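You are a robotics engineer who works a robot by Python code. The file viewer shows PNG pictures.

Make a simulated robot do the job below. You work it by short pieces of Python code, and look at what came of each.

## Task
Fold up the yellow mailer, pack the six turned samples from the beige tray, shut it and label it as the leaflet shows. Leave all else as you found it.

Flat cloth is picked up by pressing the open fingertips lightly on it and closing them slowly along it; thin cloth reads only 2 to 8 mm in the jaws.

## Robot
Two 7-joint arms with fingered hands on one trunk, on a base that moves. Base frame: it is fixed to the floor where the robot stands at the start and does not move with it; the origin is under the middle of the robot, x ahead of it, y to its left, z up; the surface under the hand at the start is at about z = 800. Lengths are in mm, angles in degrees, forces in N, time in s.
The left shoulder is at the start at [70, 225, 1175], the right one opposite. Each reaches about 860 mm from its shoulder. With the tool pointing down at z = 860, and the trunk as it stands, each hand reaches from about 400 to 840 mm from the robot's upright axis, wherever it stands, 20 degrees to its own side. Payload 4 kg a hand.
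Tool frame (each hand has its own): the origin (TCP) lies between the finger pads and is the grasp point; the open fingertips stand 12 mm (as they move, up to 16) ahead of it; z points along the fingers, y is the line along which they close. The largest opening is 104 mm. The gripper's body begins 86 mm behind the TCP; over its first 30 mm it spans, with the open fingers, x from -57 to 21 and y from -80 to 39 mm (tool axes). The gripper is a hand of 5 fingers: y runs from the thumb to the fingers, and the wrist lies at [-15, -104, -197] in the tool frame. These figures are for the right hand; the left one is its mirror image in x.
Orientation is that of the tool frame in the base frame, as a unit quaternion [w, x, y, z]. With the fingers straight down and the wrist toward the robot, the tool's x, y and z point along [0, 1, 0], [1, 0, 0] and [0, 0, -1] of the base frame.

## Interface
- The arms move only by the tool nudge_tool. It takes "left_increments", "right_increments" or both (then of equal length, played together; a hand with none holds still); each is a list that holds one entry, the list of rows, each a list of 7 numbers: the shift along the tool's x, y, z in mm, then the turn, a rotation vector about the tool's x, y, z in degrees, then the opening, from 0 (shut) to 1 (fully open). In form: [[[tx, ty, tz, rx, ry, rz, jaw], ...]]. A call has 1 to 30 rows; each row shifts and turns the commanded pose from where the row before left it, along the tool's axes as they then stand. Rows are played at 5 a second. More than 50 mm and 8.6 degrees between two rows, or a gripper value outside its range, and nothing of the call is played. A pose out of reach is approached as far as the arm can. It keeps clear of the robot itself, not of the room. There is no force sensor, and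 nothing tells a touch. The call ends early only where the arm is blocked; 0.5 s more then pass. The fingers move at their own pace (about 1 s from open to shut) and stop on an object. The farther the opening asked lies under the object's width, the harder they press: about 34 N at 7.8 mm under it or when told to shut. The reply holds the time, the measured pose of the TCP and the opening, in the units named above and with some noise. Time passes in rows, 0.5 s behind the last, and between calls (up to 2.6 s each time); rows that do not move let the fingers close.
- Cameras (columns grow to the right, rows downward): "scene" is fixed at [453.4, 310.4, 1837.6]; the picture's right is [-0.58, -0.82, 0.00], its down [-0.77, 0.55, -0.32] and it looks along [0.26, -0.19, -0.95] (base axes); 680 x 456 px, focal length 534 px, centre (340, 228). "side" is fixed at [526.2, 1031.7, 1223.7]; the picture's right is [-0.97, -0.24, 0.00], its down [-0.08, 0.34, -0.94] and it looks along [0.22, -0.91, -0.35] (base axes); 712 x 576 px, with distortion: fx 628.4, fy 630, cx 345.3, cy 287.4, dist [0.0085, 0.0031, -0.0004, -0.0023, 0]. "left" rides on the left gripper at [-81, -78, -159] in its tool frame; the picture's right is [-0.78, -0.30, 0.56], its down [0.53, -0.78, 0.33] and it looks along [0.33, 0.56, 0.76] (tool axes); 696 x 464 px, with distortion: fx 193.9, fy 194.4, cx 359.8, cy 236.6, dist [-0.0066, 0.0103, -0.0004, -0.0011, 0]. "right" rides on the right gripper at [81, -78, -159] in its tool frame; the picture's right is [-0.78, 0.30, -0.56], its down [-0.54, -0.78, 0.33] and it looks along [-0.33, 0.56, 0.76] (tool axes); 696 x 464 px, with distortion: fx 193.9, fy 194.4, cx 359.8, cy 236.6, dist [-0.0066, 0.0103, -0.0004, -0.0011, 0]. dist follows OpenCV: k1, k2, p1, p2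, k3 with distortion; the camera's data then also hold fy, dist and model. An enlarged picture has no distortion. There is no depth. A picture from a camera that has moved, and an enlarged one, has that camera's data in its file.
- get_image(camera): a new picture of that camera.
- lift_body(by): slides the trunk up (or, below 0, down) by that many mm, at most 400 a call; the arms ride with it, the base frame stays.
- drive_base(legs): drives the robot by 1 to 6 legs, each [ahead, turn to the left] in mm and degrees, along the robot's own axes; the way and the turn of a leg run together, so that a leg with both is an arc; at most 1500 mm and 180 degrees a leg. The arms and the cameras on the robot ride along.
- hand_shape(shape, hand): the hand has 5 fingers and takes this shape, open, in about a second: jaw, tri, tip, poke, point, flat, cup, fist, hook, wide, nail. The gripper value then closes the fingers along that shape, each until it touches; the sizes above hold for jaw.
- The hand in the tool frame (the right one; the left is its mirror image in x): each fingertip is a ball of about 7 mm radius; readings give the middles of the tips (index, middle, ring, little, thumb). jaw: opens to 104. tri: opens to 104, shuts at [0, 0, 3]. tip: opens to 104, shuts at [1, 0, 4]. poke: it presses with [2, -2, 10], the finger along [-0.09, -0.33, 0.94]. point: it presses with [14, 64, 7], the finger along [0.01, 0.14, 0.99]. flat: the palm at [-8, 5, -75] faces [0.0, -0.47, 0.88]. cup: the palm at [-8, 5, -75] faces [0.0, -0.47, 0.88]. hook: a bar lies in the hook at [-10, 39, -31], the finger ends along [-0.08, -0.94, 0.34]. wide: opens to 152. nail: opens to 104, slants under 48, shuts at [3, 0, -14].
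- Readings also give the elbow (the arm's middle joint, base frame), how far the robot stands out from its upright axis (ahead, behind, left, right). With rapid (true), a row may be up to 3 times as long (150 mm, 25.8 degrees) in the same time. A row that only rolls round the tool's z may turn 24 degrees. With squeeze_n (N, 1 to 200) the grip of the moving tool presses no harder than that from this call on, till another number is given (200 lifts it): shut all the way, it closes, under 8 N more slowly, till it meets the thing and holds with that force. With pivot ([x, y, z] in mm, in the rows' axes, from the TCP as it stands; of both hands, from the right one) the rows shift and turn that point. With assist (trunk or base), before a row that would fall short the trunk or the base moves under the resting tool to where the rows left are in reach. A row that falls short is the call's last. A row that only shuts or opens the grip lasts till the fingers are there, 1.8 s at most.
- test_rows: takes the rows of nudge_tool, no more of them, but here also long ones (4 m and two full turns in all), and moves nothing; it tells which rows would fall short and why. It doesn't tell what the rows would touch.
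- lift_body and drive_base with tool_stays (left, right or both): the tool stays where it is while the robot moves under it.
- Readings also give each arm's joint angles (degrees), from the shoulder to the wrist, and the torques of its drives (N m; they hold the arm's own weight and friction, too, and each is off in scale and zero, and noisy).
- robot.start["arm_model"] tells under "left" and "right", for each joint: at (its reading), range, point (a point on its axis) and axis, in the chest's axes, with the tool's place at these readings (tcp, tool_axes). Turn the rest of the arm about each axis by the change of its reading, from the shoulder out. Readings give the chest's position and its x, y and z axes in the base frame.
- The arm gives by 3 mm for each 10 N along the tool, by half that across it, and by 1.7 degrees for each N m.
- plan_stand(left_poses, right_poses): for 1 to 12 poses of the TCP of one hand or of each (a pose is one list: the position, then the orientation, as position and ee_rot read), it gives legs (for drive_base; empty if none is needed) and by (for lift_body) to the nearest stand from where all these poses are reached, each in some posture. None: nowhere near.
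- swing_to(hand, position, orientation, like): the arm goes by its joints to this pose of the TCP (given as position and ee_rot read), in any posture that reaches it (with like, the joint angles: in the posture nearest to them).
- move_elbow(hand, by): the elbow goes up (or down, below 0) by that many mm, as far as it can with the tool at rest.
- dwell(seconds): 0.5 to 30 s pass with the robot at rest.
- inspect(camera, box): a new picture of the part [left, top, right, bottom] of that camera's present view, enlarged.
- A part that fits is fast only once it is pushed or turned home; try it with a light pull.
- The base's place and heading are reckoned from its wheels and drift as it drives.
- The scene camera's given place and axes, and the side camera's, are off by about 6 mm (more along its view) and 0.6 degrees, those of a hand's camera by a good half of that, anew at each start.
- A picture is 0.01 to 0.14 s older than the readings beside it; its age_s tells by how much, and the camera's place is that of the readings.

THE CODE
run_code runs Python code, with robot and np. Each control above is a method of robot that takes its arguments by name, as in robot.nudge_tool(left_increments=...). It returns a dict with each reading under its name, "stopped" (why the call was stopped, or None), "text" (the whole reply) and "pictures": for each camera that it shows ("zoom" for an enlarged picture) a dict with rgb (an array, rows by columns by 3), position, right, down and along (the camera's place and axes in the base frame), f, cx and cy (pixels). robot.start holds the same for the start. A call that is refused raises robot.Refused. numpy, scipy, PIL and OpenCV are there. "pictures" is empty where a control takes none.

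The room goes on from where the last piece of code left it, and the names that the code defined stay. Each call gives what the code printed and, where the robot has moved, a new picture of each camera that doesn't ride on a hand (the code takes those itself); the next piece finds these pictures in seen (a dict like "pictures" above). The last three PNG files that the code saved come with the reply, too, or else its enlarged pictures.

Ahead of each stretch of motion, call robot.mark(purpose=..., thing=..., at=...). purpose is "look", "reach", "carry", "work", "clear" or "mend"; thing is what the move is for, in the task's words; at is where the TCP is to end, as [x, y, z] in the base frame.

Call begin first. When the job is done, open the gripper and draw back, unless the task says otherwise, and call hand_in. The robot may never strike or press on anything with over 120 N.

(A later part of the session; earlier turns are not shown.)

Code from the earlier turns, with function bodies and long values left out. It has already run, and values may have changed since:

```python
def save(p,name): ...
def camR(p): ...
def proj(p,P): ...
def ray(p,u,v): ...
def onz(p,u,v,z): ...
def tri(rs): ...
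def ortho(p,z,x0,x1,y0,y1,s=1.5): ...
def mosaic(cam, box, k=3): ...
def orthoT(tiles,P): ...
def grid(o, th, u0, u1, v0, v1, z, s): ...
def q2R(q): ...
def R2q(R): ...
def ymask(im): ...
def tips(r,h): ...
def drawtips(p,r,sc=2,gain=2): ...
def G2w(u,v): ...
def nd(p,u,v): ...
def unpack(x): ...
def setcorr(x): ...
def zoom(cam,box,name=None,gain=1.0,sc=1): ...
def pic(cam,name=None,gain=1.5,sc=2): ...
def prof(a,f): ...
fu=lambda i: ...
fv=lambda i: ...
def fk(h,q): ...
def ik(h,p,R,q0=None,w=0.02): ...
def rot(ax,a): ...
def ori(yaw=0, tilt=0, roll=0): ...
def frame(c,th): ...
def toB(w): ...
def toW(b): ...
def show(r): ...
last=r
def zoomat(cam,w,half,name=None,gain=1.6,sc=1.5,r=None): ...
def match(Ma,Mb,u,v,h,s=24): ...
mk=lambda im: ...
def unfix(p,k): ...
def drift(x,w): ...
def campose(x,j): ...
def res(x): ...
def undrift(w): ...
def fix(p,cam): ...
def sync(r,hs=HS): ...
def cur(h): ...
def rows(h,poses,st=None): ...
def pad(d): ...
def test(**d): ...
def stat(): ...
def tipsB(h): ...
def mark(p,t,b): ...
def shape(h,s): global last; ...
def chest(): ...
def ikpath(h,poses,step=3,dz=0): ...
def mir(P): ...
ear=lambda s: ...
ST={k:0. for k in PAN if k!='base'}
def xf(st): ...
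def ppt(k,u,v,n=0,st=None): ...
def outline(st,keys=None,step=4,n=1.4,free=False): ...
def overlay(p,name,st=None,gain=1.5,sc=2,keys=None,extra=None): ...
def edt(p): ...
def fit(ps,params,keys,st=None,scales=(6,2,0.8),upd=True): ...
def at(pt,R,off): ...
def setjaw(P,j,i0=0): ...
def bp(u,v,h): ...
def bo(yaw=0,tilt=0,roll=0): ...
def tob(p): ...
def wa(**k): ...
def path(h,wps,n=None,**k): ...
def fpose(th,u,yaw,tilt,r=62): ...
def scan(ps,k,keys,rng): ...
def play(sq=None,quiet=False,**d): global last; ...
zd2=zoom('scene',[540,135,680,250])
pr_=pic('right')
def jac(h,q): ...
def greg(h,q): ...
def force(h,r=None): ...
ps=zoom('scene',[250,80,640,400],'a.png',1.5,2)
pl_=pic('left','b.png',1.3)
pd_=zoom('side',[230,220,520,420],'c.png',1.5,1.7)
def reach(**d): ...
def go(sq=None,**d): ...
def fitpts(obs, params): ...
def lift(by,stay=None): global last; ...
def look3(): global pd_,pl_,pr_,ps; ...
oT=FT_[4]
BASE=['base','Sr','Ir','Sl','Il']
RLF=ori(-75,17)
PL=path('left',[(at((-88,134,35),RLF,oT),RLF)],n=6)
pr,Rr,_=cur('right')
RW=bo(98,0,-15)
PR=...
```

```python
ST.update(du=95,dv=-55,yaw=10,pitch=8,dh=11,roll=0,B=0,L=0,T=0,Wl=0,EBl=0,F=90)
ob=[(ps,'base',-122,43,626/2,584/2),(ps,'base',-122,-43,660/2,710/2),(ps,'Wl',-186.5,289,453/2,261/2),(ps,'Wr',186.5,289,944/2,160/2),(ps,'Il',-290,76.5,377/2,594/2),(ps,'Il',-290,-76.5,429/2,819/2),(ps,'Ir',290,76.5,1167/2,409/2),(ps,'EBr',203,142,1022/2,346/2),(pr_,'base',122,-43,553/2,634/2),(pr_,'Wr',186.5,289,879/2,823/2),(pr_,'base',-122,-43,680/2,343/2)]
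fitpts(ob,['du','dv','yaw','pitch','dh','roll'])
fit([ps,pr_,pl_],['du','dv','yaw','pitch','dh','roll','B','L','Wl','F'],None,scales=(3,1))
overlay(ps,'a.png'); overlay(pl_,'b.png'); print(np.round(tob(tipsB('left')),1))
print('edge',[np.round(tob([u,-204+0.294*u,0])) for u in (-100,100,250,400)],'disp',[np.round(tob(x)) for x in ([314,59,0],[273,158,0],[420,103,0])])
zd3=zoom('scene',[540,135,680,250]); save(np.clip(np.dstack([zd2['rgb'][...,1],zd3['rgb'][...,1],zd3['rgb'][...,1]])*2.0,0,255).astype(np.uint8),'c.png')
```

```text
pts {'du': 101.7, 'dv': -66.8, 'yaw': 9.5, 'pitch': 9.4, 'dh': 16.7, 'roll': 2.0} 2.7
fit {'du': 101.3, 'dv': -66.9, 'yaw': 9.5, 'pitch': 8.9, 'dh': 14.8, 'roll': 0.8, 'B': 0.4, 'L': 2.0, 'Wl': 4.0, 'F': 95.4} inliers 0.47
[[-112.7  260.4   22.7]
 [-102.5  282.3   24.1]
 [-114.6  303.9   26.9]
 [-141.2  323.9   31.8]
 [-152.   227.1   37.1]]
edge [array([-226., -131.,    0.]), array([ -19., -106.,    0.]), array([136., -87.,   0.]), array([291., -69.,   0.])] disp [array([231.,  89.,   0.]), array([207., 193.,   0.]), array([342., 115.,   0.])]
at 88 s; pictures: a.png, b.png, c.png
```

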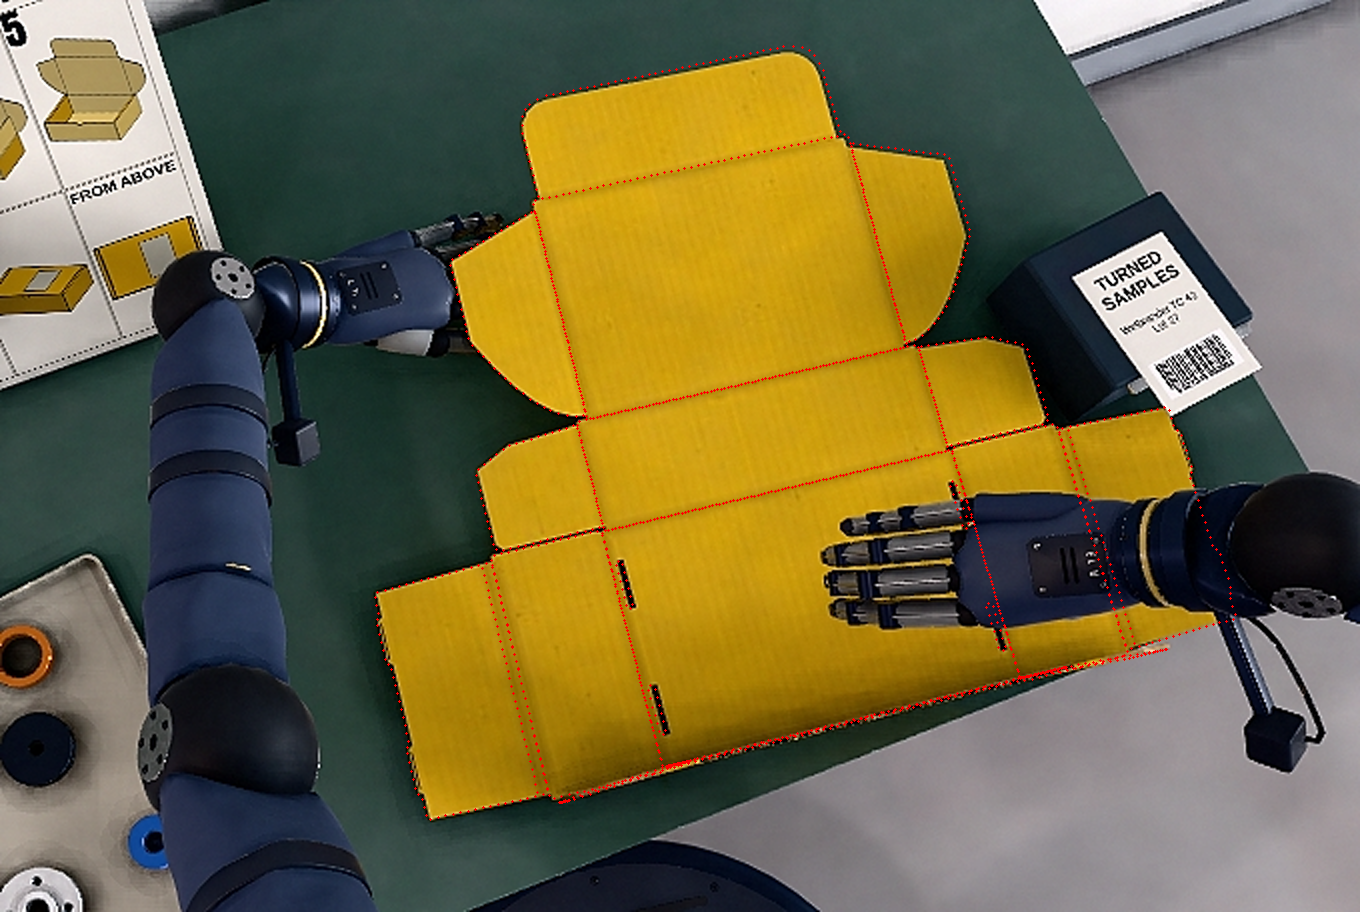

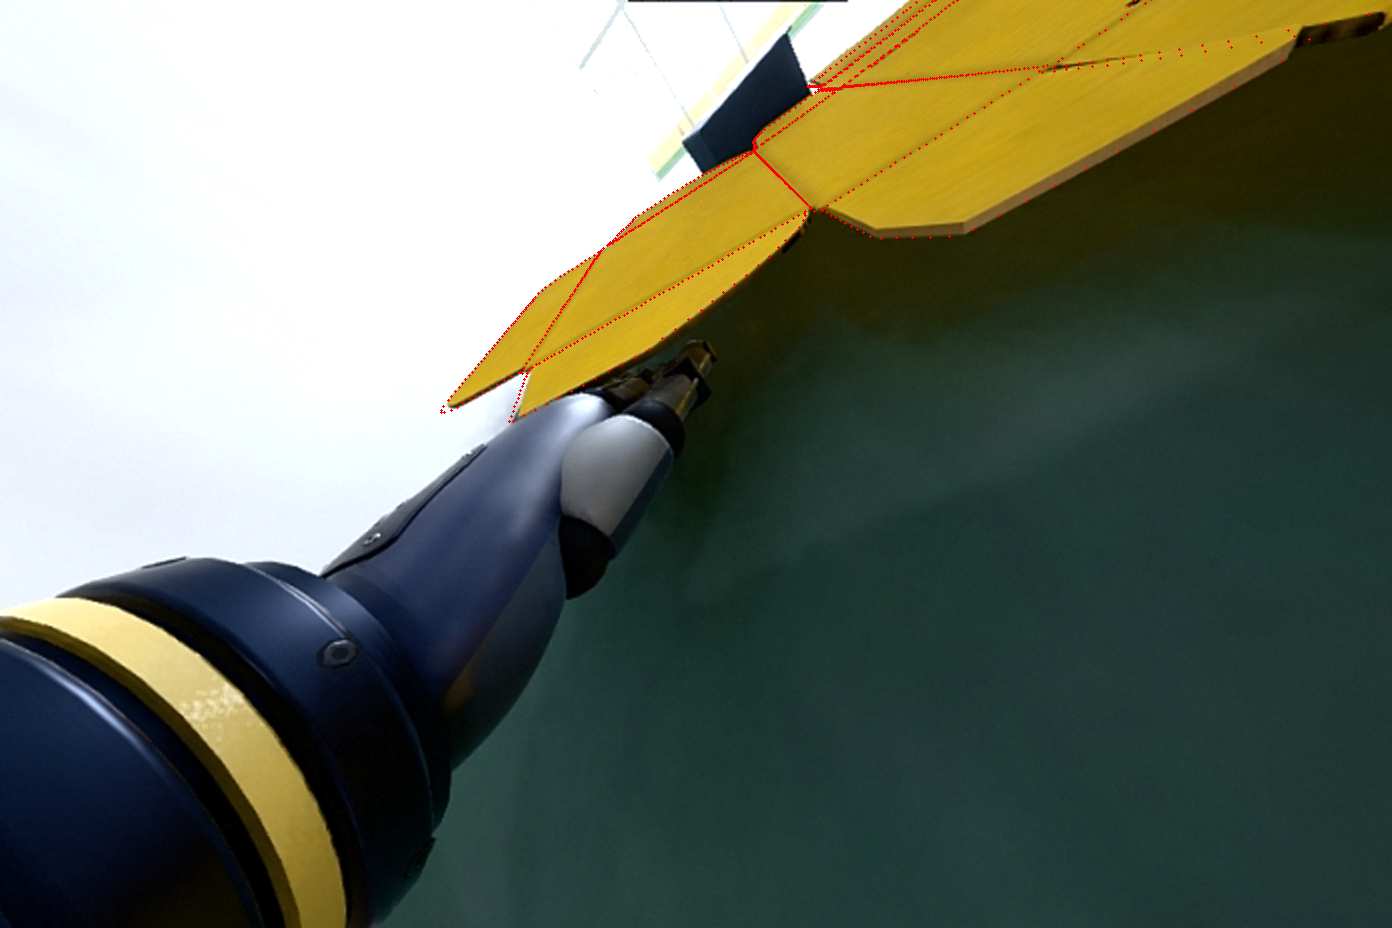

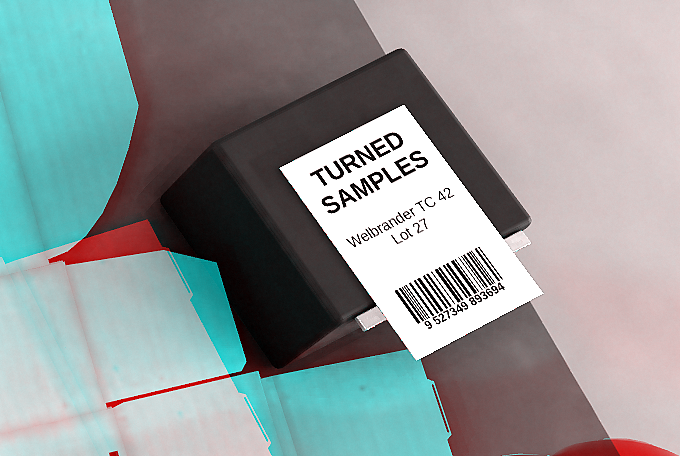

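```python
RW=bo(97,1,-15); RLF=bo(-82,17)
PR=path('right',[(bp(157,-31,40),RW,1.0),(bp(157,-31,8),),(bp(157,-31,-9),)],v=22)
PL=[cur('left')]*(len(PR)-1)+path('left',[(at(bp(-113,184,40),RLF,oT),RLF)],n=6)
mark('reach','base of the yellow mailer',bp(157,-31,0))
go(left=PL,right=PR); print(np.round(tob(tipsB('left')),1),np.round(tob(tipsB('right')),1),force('right'))
look3(); ST.update(pitch=0,dh=0,roll=0,B=30,L=0,Wl=10)
fit([ps],['du','dv','yaw'],BASE,scales=(10,4,1)); scan([ps,pr_],'B',['B','L','T','Wr','EBr'],np.arange(0,60,1.)); fit([ps,pr_,pl_],['B','L','T','Wl','EBl','F'],None,scales=(4,1))
overlay(ps,'a.png'); overlay(pl_,'b.png'); overlay(pr_,'c.png')
```

```text
t 91.5 chest z 1218.5
left [-91.4 117.8 -21.3] err [-0.7 -4.4  0.7] rot [-0.2  0.1  0.2] w 96.0 q [ 39  16 -38  58  85 -63 -75] elb [-300. -214.  178.]
   tips [[-11.7, 96.2, -25.6], [10.0, 105.6, -19.0], [32.7, 97.0, -24.5], [55.3, 75.0, -36.3], [-39.9, 57.0, -47.5]]
right [259.8 -69.6  -4.4] err [-1.5  1.9  4.6] rot [ 0.1  0.2 -0. ] w 152.0 q [ 21  77 -59 114 105 -38 -94] elb [ 559. -272.  341.]
   tips [[6.3, 83.4, -14.5], [-9.9, 84.2, -14.6], [-26.6, 82.7, -16.6], [-46.2, 77.4, -38.3], [1.2, -84.0, -16.5]]
[[ -74.1  214.8   31.1]
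 [ -66.4  237.8   27.4]
 [ -79.3  258.9   30.1]
 [-106.8  277.8   35. ]
 [-113.5  180.7   40.8]] [[ 74.6 -49.1   9.6]
 [ 71.9 -33.7  13.9]
 [ 71.6 -18.1  20.2]
 [ 75.7  -4.2  46.1]
 [240.1 -23.7   9.6]] [ -1.8   0.2 -16.8]
fit {'du': 102.9, 'dv': -67.5, 'yaw': 9.8} inliers 0.75
scan B 27.0 0.79 median 0.23
fit {'B': 26.7, 'L': 0.8, 'T': -3.4, 'Wl': 19.0, 'EBl': 5.7, 'F': 94.3} inliers 0.36
at 92 s; pictures: scene, side, a.png, b.png, c.png
```

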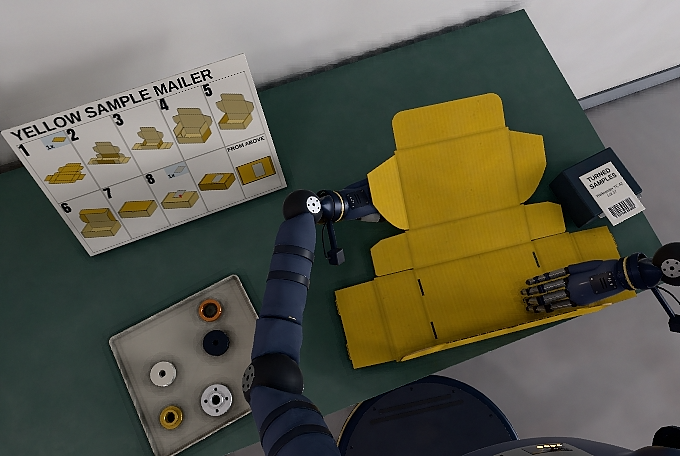

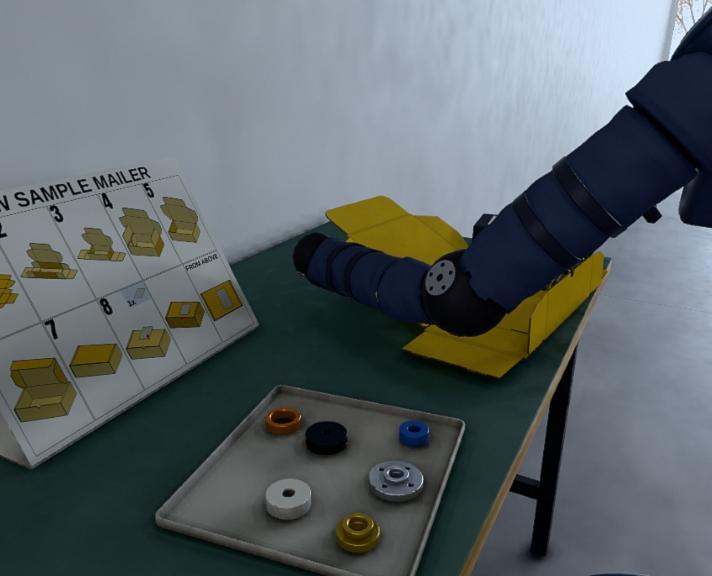

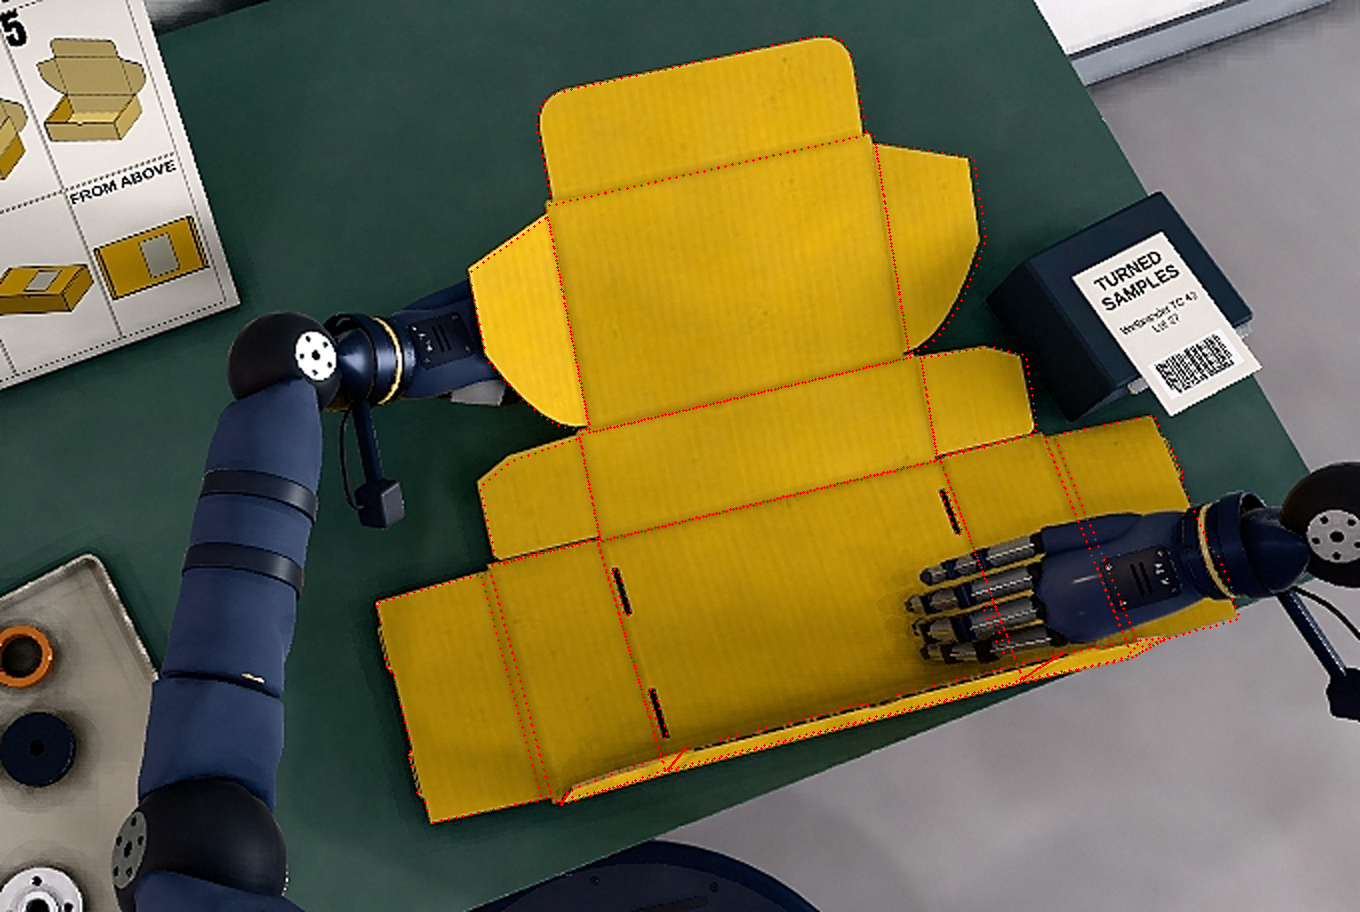

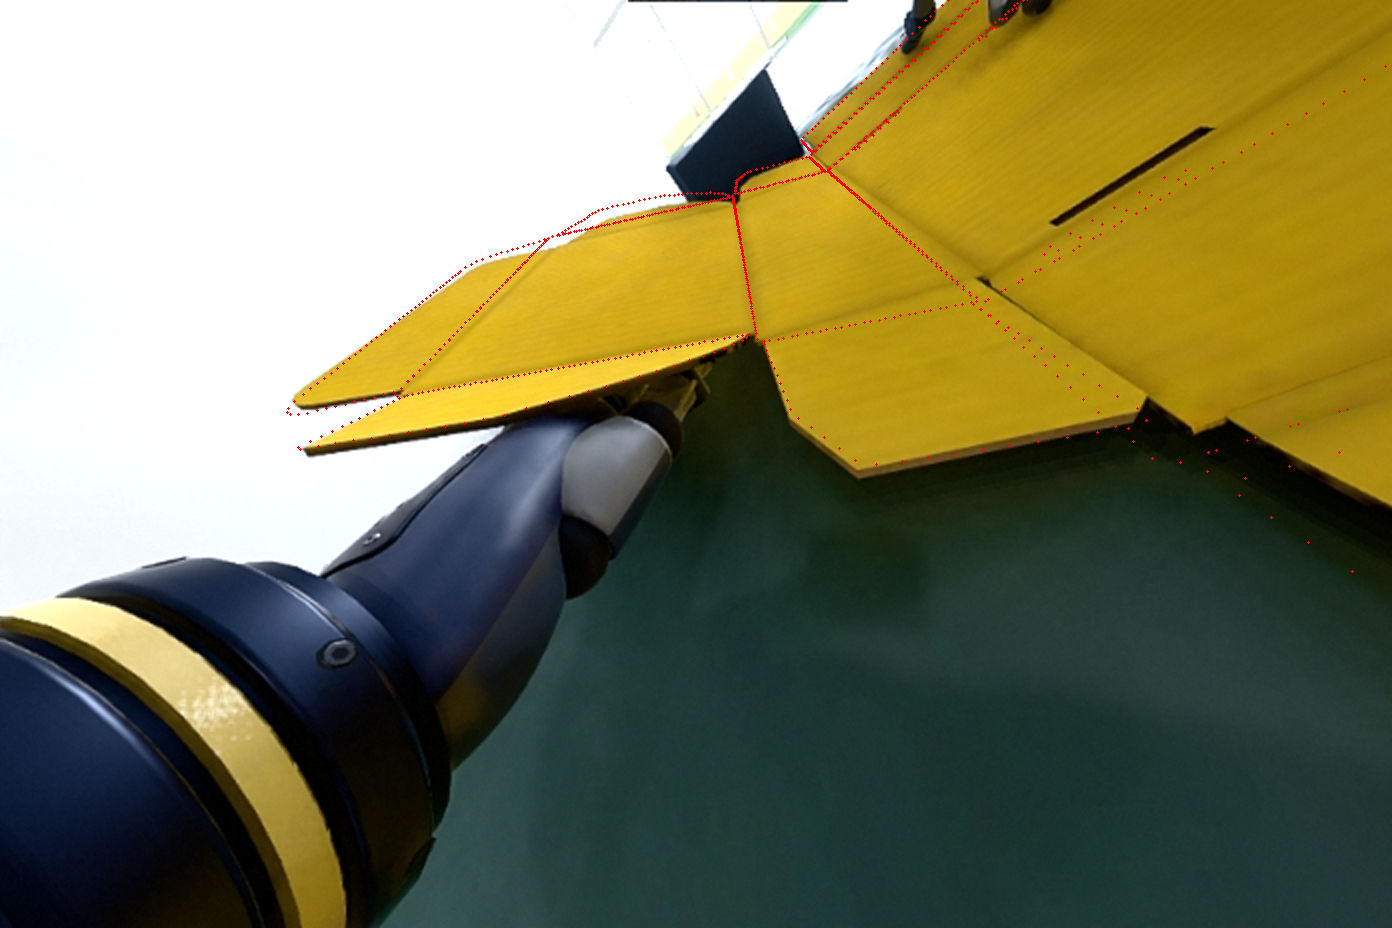

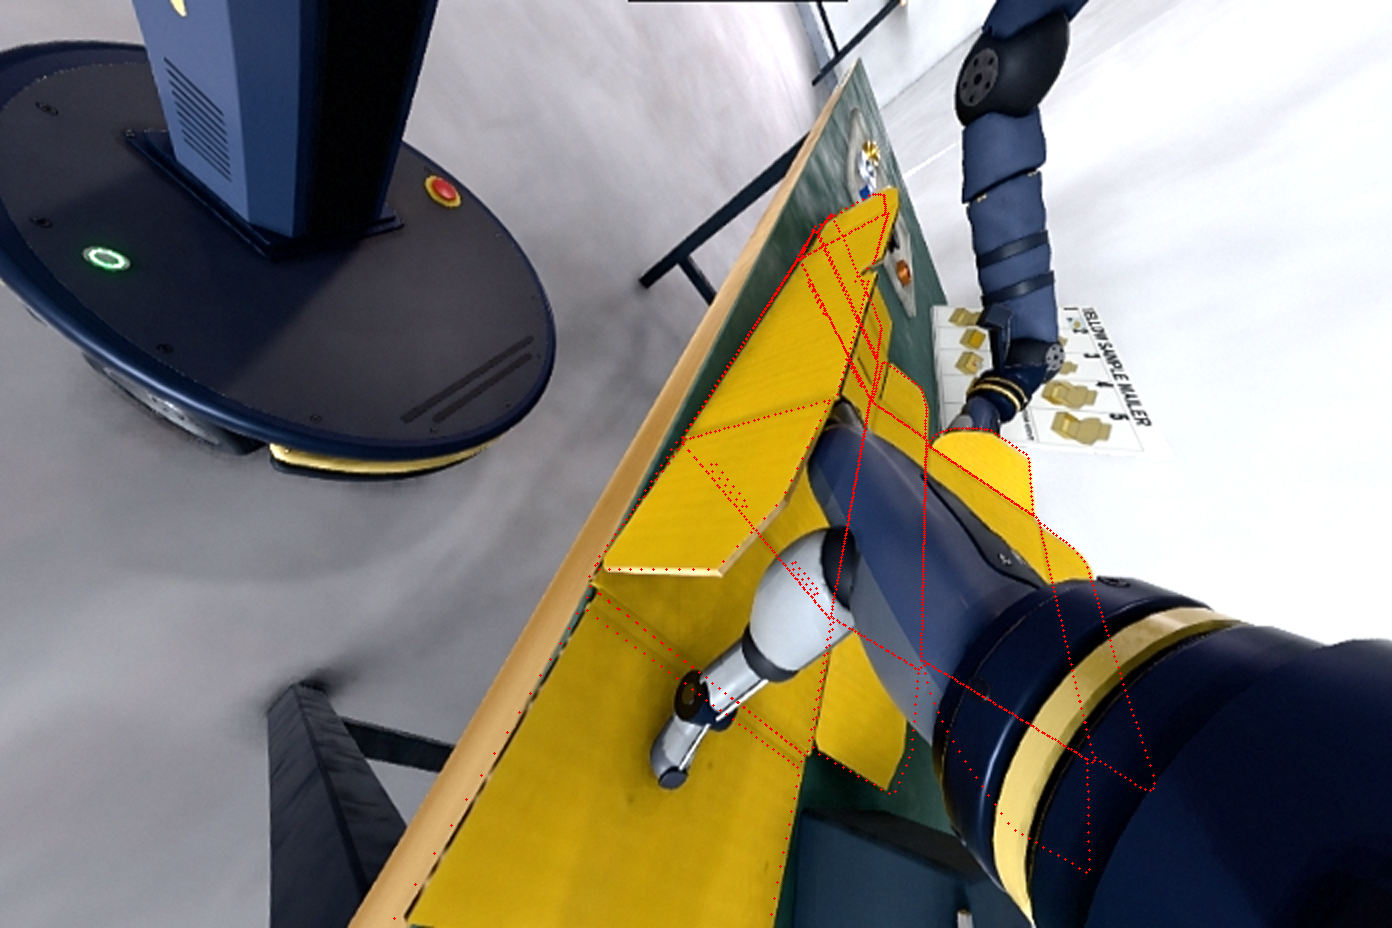

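```python
oT=np.array(last['left_fingertips'][4])
def bpose(th,r=100):
    f=np.clip((th-27)/65,0,1); R=bo(-82-7*f,17-4*f)
    return (at(ppt('L',-108,82+r,-9.5,wa(B=th,L=0)),R,oT),R,1.0)
pr,Rr,_=cur('right')
PR=path('right',[(pr+[0,0,-2.5],bo(97,-0.6,-15))],n=1)
PL=[cur('left')]+[bpose(t) for t in (32,40,50,60,70,80,90,100,109,117,123,127,129)]
mark('work','rear wall of the yellow mailer',PL[-1][0])
go(left=PL,right=PR); print(np.round(tob(tipsB('left')),1),np.round(tob(tipsB('right')),1),force('right'),force('left'))
ps=zoom('scene',[280,120,680,420]); pl_=pic('left'); pr_=pic('right'); pd_=zoom('side',[330,120,680,420])
ST.update(B=128,L=0,T=0,Wl=0,EBl=0)
fit([ps],['du','dv','yaw'],['Sr','Ir','Sl','Il'],scales=(10,4,1)); scan([ps,pr_,pl_],'B',['B','EBl','EBr'],np.arange(100,150,1.)); scan([ps,pr_,pl_],'L',['L','T','Wr','Wl'],np.arange(-30,30,1.))
overlay(ps,'a.png'); overlay(pl_,'b.png'); overlay(pr_,'c.png')
```

```text
t 94.9 chest z 1219.9
left [-58.1 -33.3  30.3] err [ 1.5 -4.3  4.3] rot [-0.3 -0.3  0.5] w 96.0 q [ 25  31 -42 102  76 -64 -50] elb [-370. -305.  166.]
   tips [[-11.7, 96.2, -25.6], [10.0, 105.6, -19.0], [32.7, 97.0, -24.5], [55.3, 75.0, -36.3], [-41.2, 55.8, -47.1]]
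right [258.3 -69.7  -5.1] err [-3.   1.8  6.4] rot [-0.2  1.3  0.6] w 151.9 q [ 21  77 -59 114 104 -38 -94] elb [ 561. -268.  337.]
   tips [[5.5, 83.5, -15.4], [-10.8, 81.9, -12.7], [-26.6, 82.7, -16.6], [-46.2, 77.4, -38.3], [1.2, -84.0, -16.5]]
[[ -64.7   52.    77.4]
 [ -54.7   74.    73. ]
 [ -64.9   96.4   76.2]
 [ -89.6  118.4   82.5]
 [-108.2   21.4   89.2]] [[ 71.4 -48.8   9.3]
 [ 70.9 -32.3  11. ]
 [ 68.3 -18.3  18.9]
 [ 72.2  -4.5  44.9]
 [237.  -23.1   9.5]] [ -0.1   2.1 -20.3] [-2.5 -3.3  1.2]
fit {'du': 101.4, 'dv': -70.9, 'yaw': 10.9} inliers 0.64
scan B 128.0 1.29 median 0.62
scan L 4.0 0.7 median 0.24
at 95 s; pictures: scene, side, a.png, b.png, c.png
```

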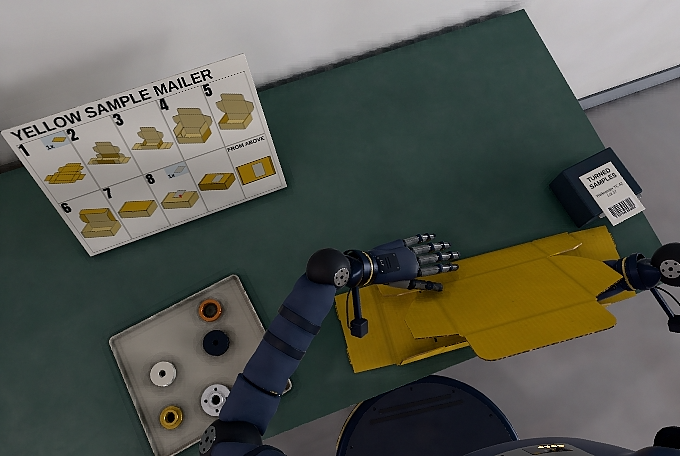

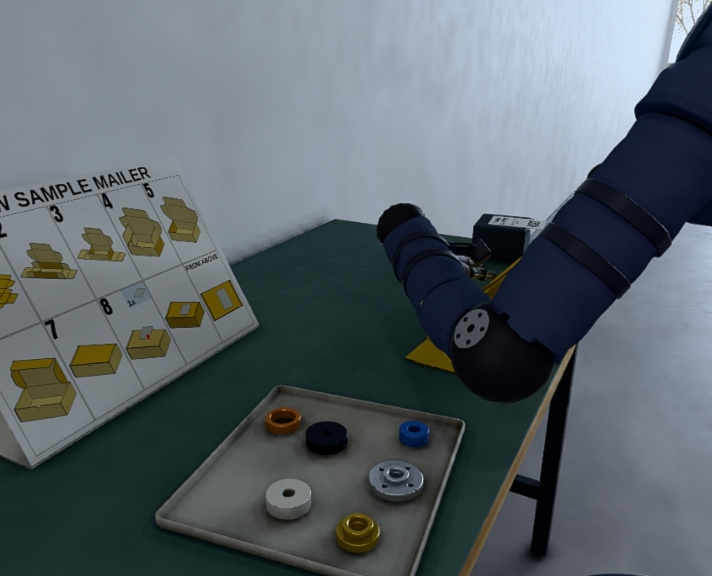

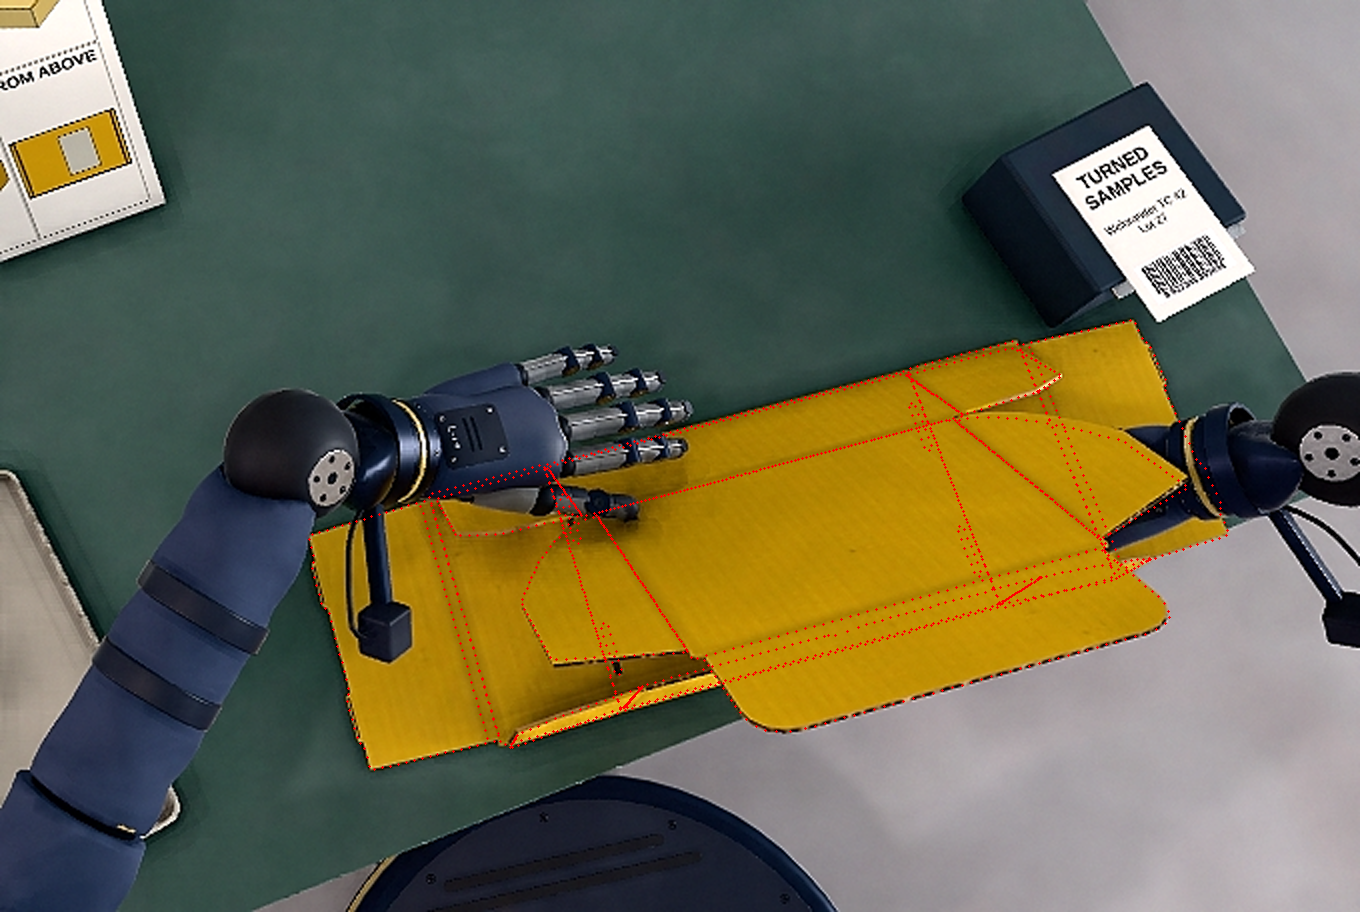

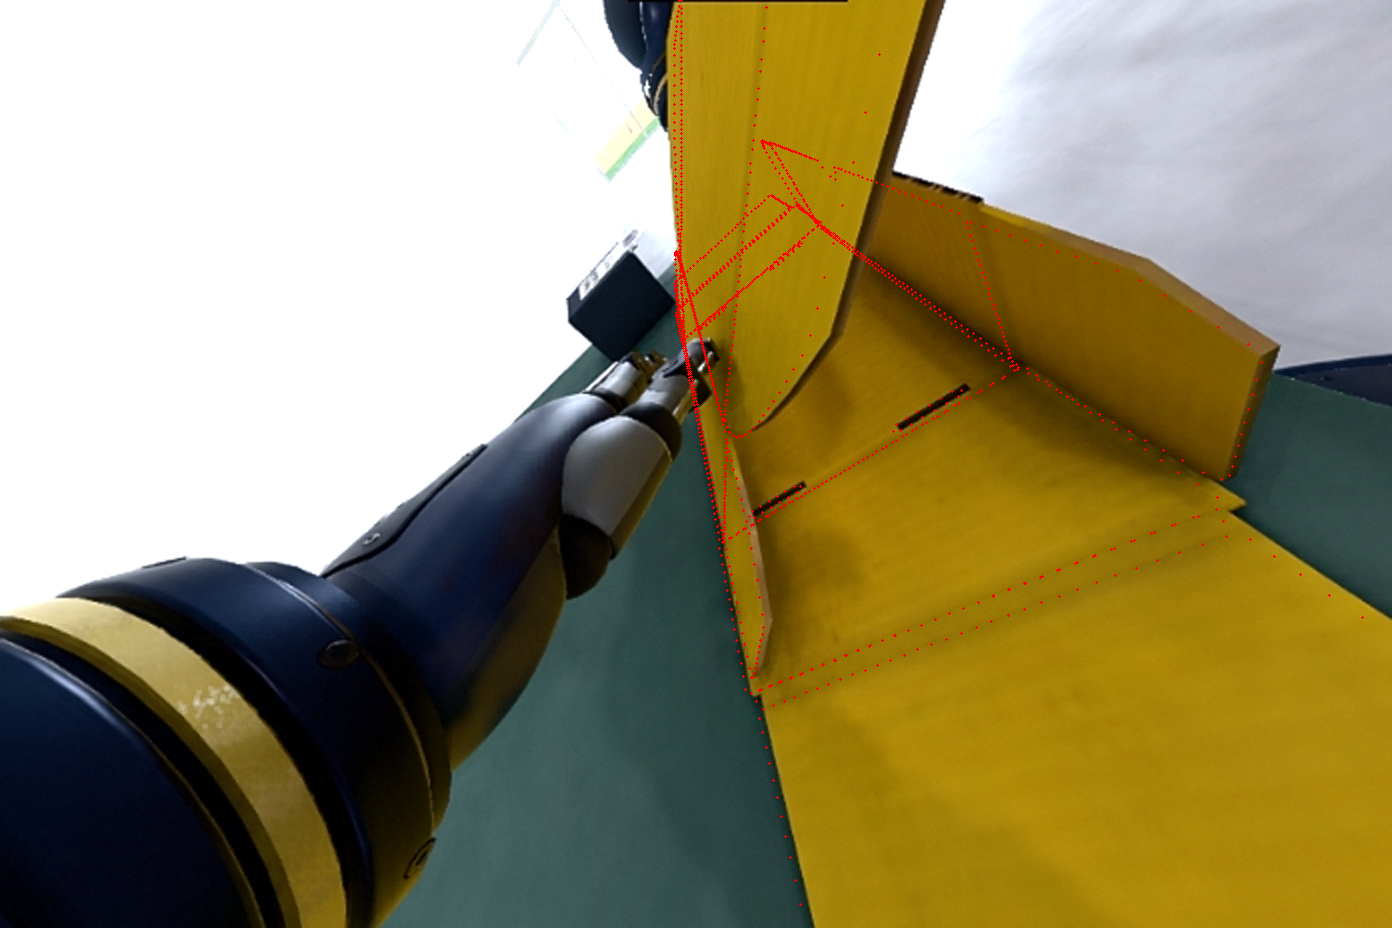

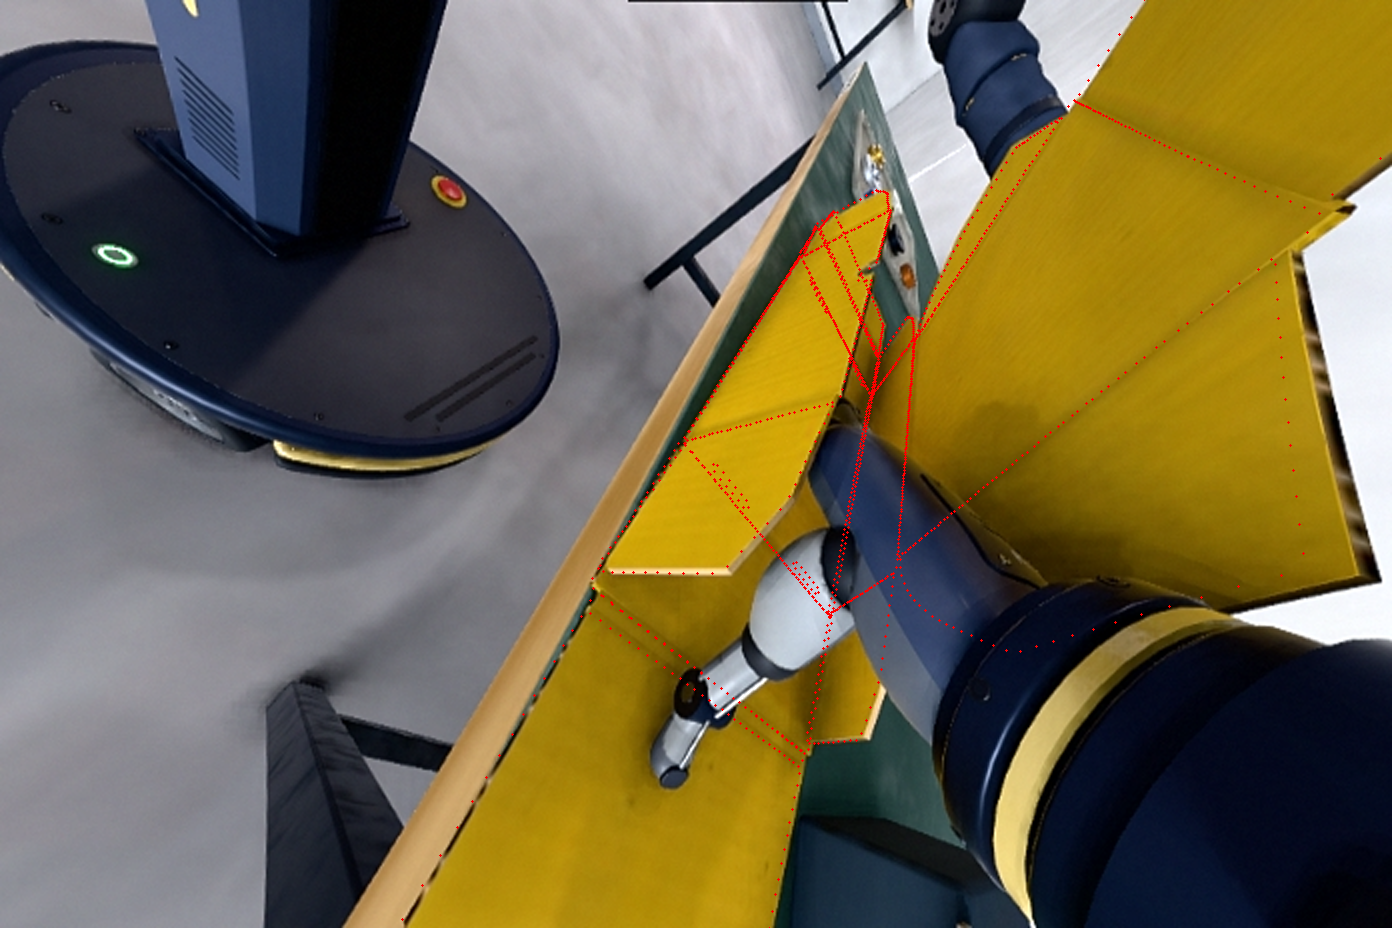

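```python
pl,Rl,_=cur('left'); d=bpose(133)[0]-bpose(128)[0]
PL=[(pl+d*.6,Rl,1),(pl+d,Rl,1),(pl+d,Rl,1)]+[bpose(t) for t in (124,114,103,92,82,76)]
go(left=PL)
ps=zoom('scene',[280,120,680,420]); pl_=pic('left'); pr_=pic('right'); pd_=zoom('side',[330,120,680,420])
ST.update(B=90,L=0,T=0,Wl=0,EBl=0)
fit([ps],['du','dv','yaw'],['base','Sr','Ir','Sl','Il'],scales=(4,1)); scan([ps,pr_,pl_],'B',['B','EBl','EBr','L','T','Wl','Wr'],np.arange(70,110,1.))
fit([ps,pr_,pl_,pd_],['B','L','T','Wl','Wr','EBl','EBr','F','EFl','EFr'],None,scales=(3,1))
overlay(ps,'a.png'); overlay(pl_,'b.png'); overlay(pr_,'c.png')
```

```text
t 98.1 chest z 1219.9
left [-77.4  45.3  37.6] err [ 1.  -5.2  1.3] rot [-0.1  0.1  0.3] w 0.0 q [ 34  26 -41  86  80 -66 -56] elb [-349. -257.  180.]
   tips [[-12.3, 96.8, -23.6], [10.0, 105.6, -19.0], [32.7, 97.0, -24.5], [55.3, 75.0, -36.3], [-41.2, 55.8, -47.1]]
right [256.2 -72.1  -4.9] err [-5.1 -0.6  6.6] rot [-0.5  1.6  0.7] w 151.7 q [ 21  77 -59 113 105 -38 -94] elb [ 561. -268.  337.]
   tips [[6.2, 82.0, -14.5], [-11.0, 83.5, -13.0], [-26.6, 82.7, -16.6], [-46.2, 77.4, -38.3], [0.2, -84.8, -17.2]]
fit {'du': 101.4, 'dv': -71.2, 'yaw': 10.8} inliers 0.81
scan B 87.0 1.29 median 0.57
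fit {'B': 87.6, 'L': -1.6, 'T': 2.5, 'Wl': 5.2, 'Wr': -2.2, 'EBl': -0.2, 'EBr': -0.5, 'F': 92.4, 'EFl': -2.8, 'EFr': -2.2} inliers 0.44
at 98 s; pictures: scene, side, a.png, b.png, c.png
```

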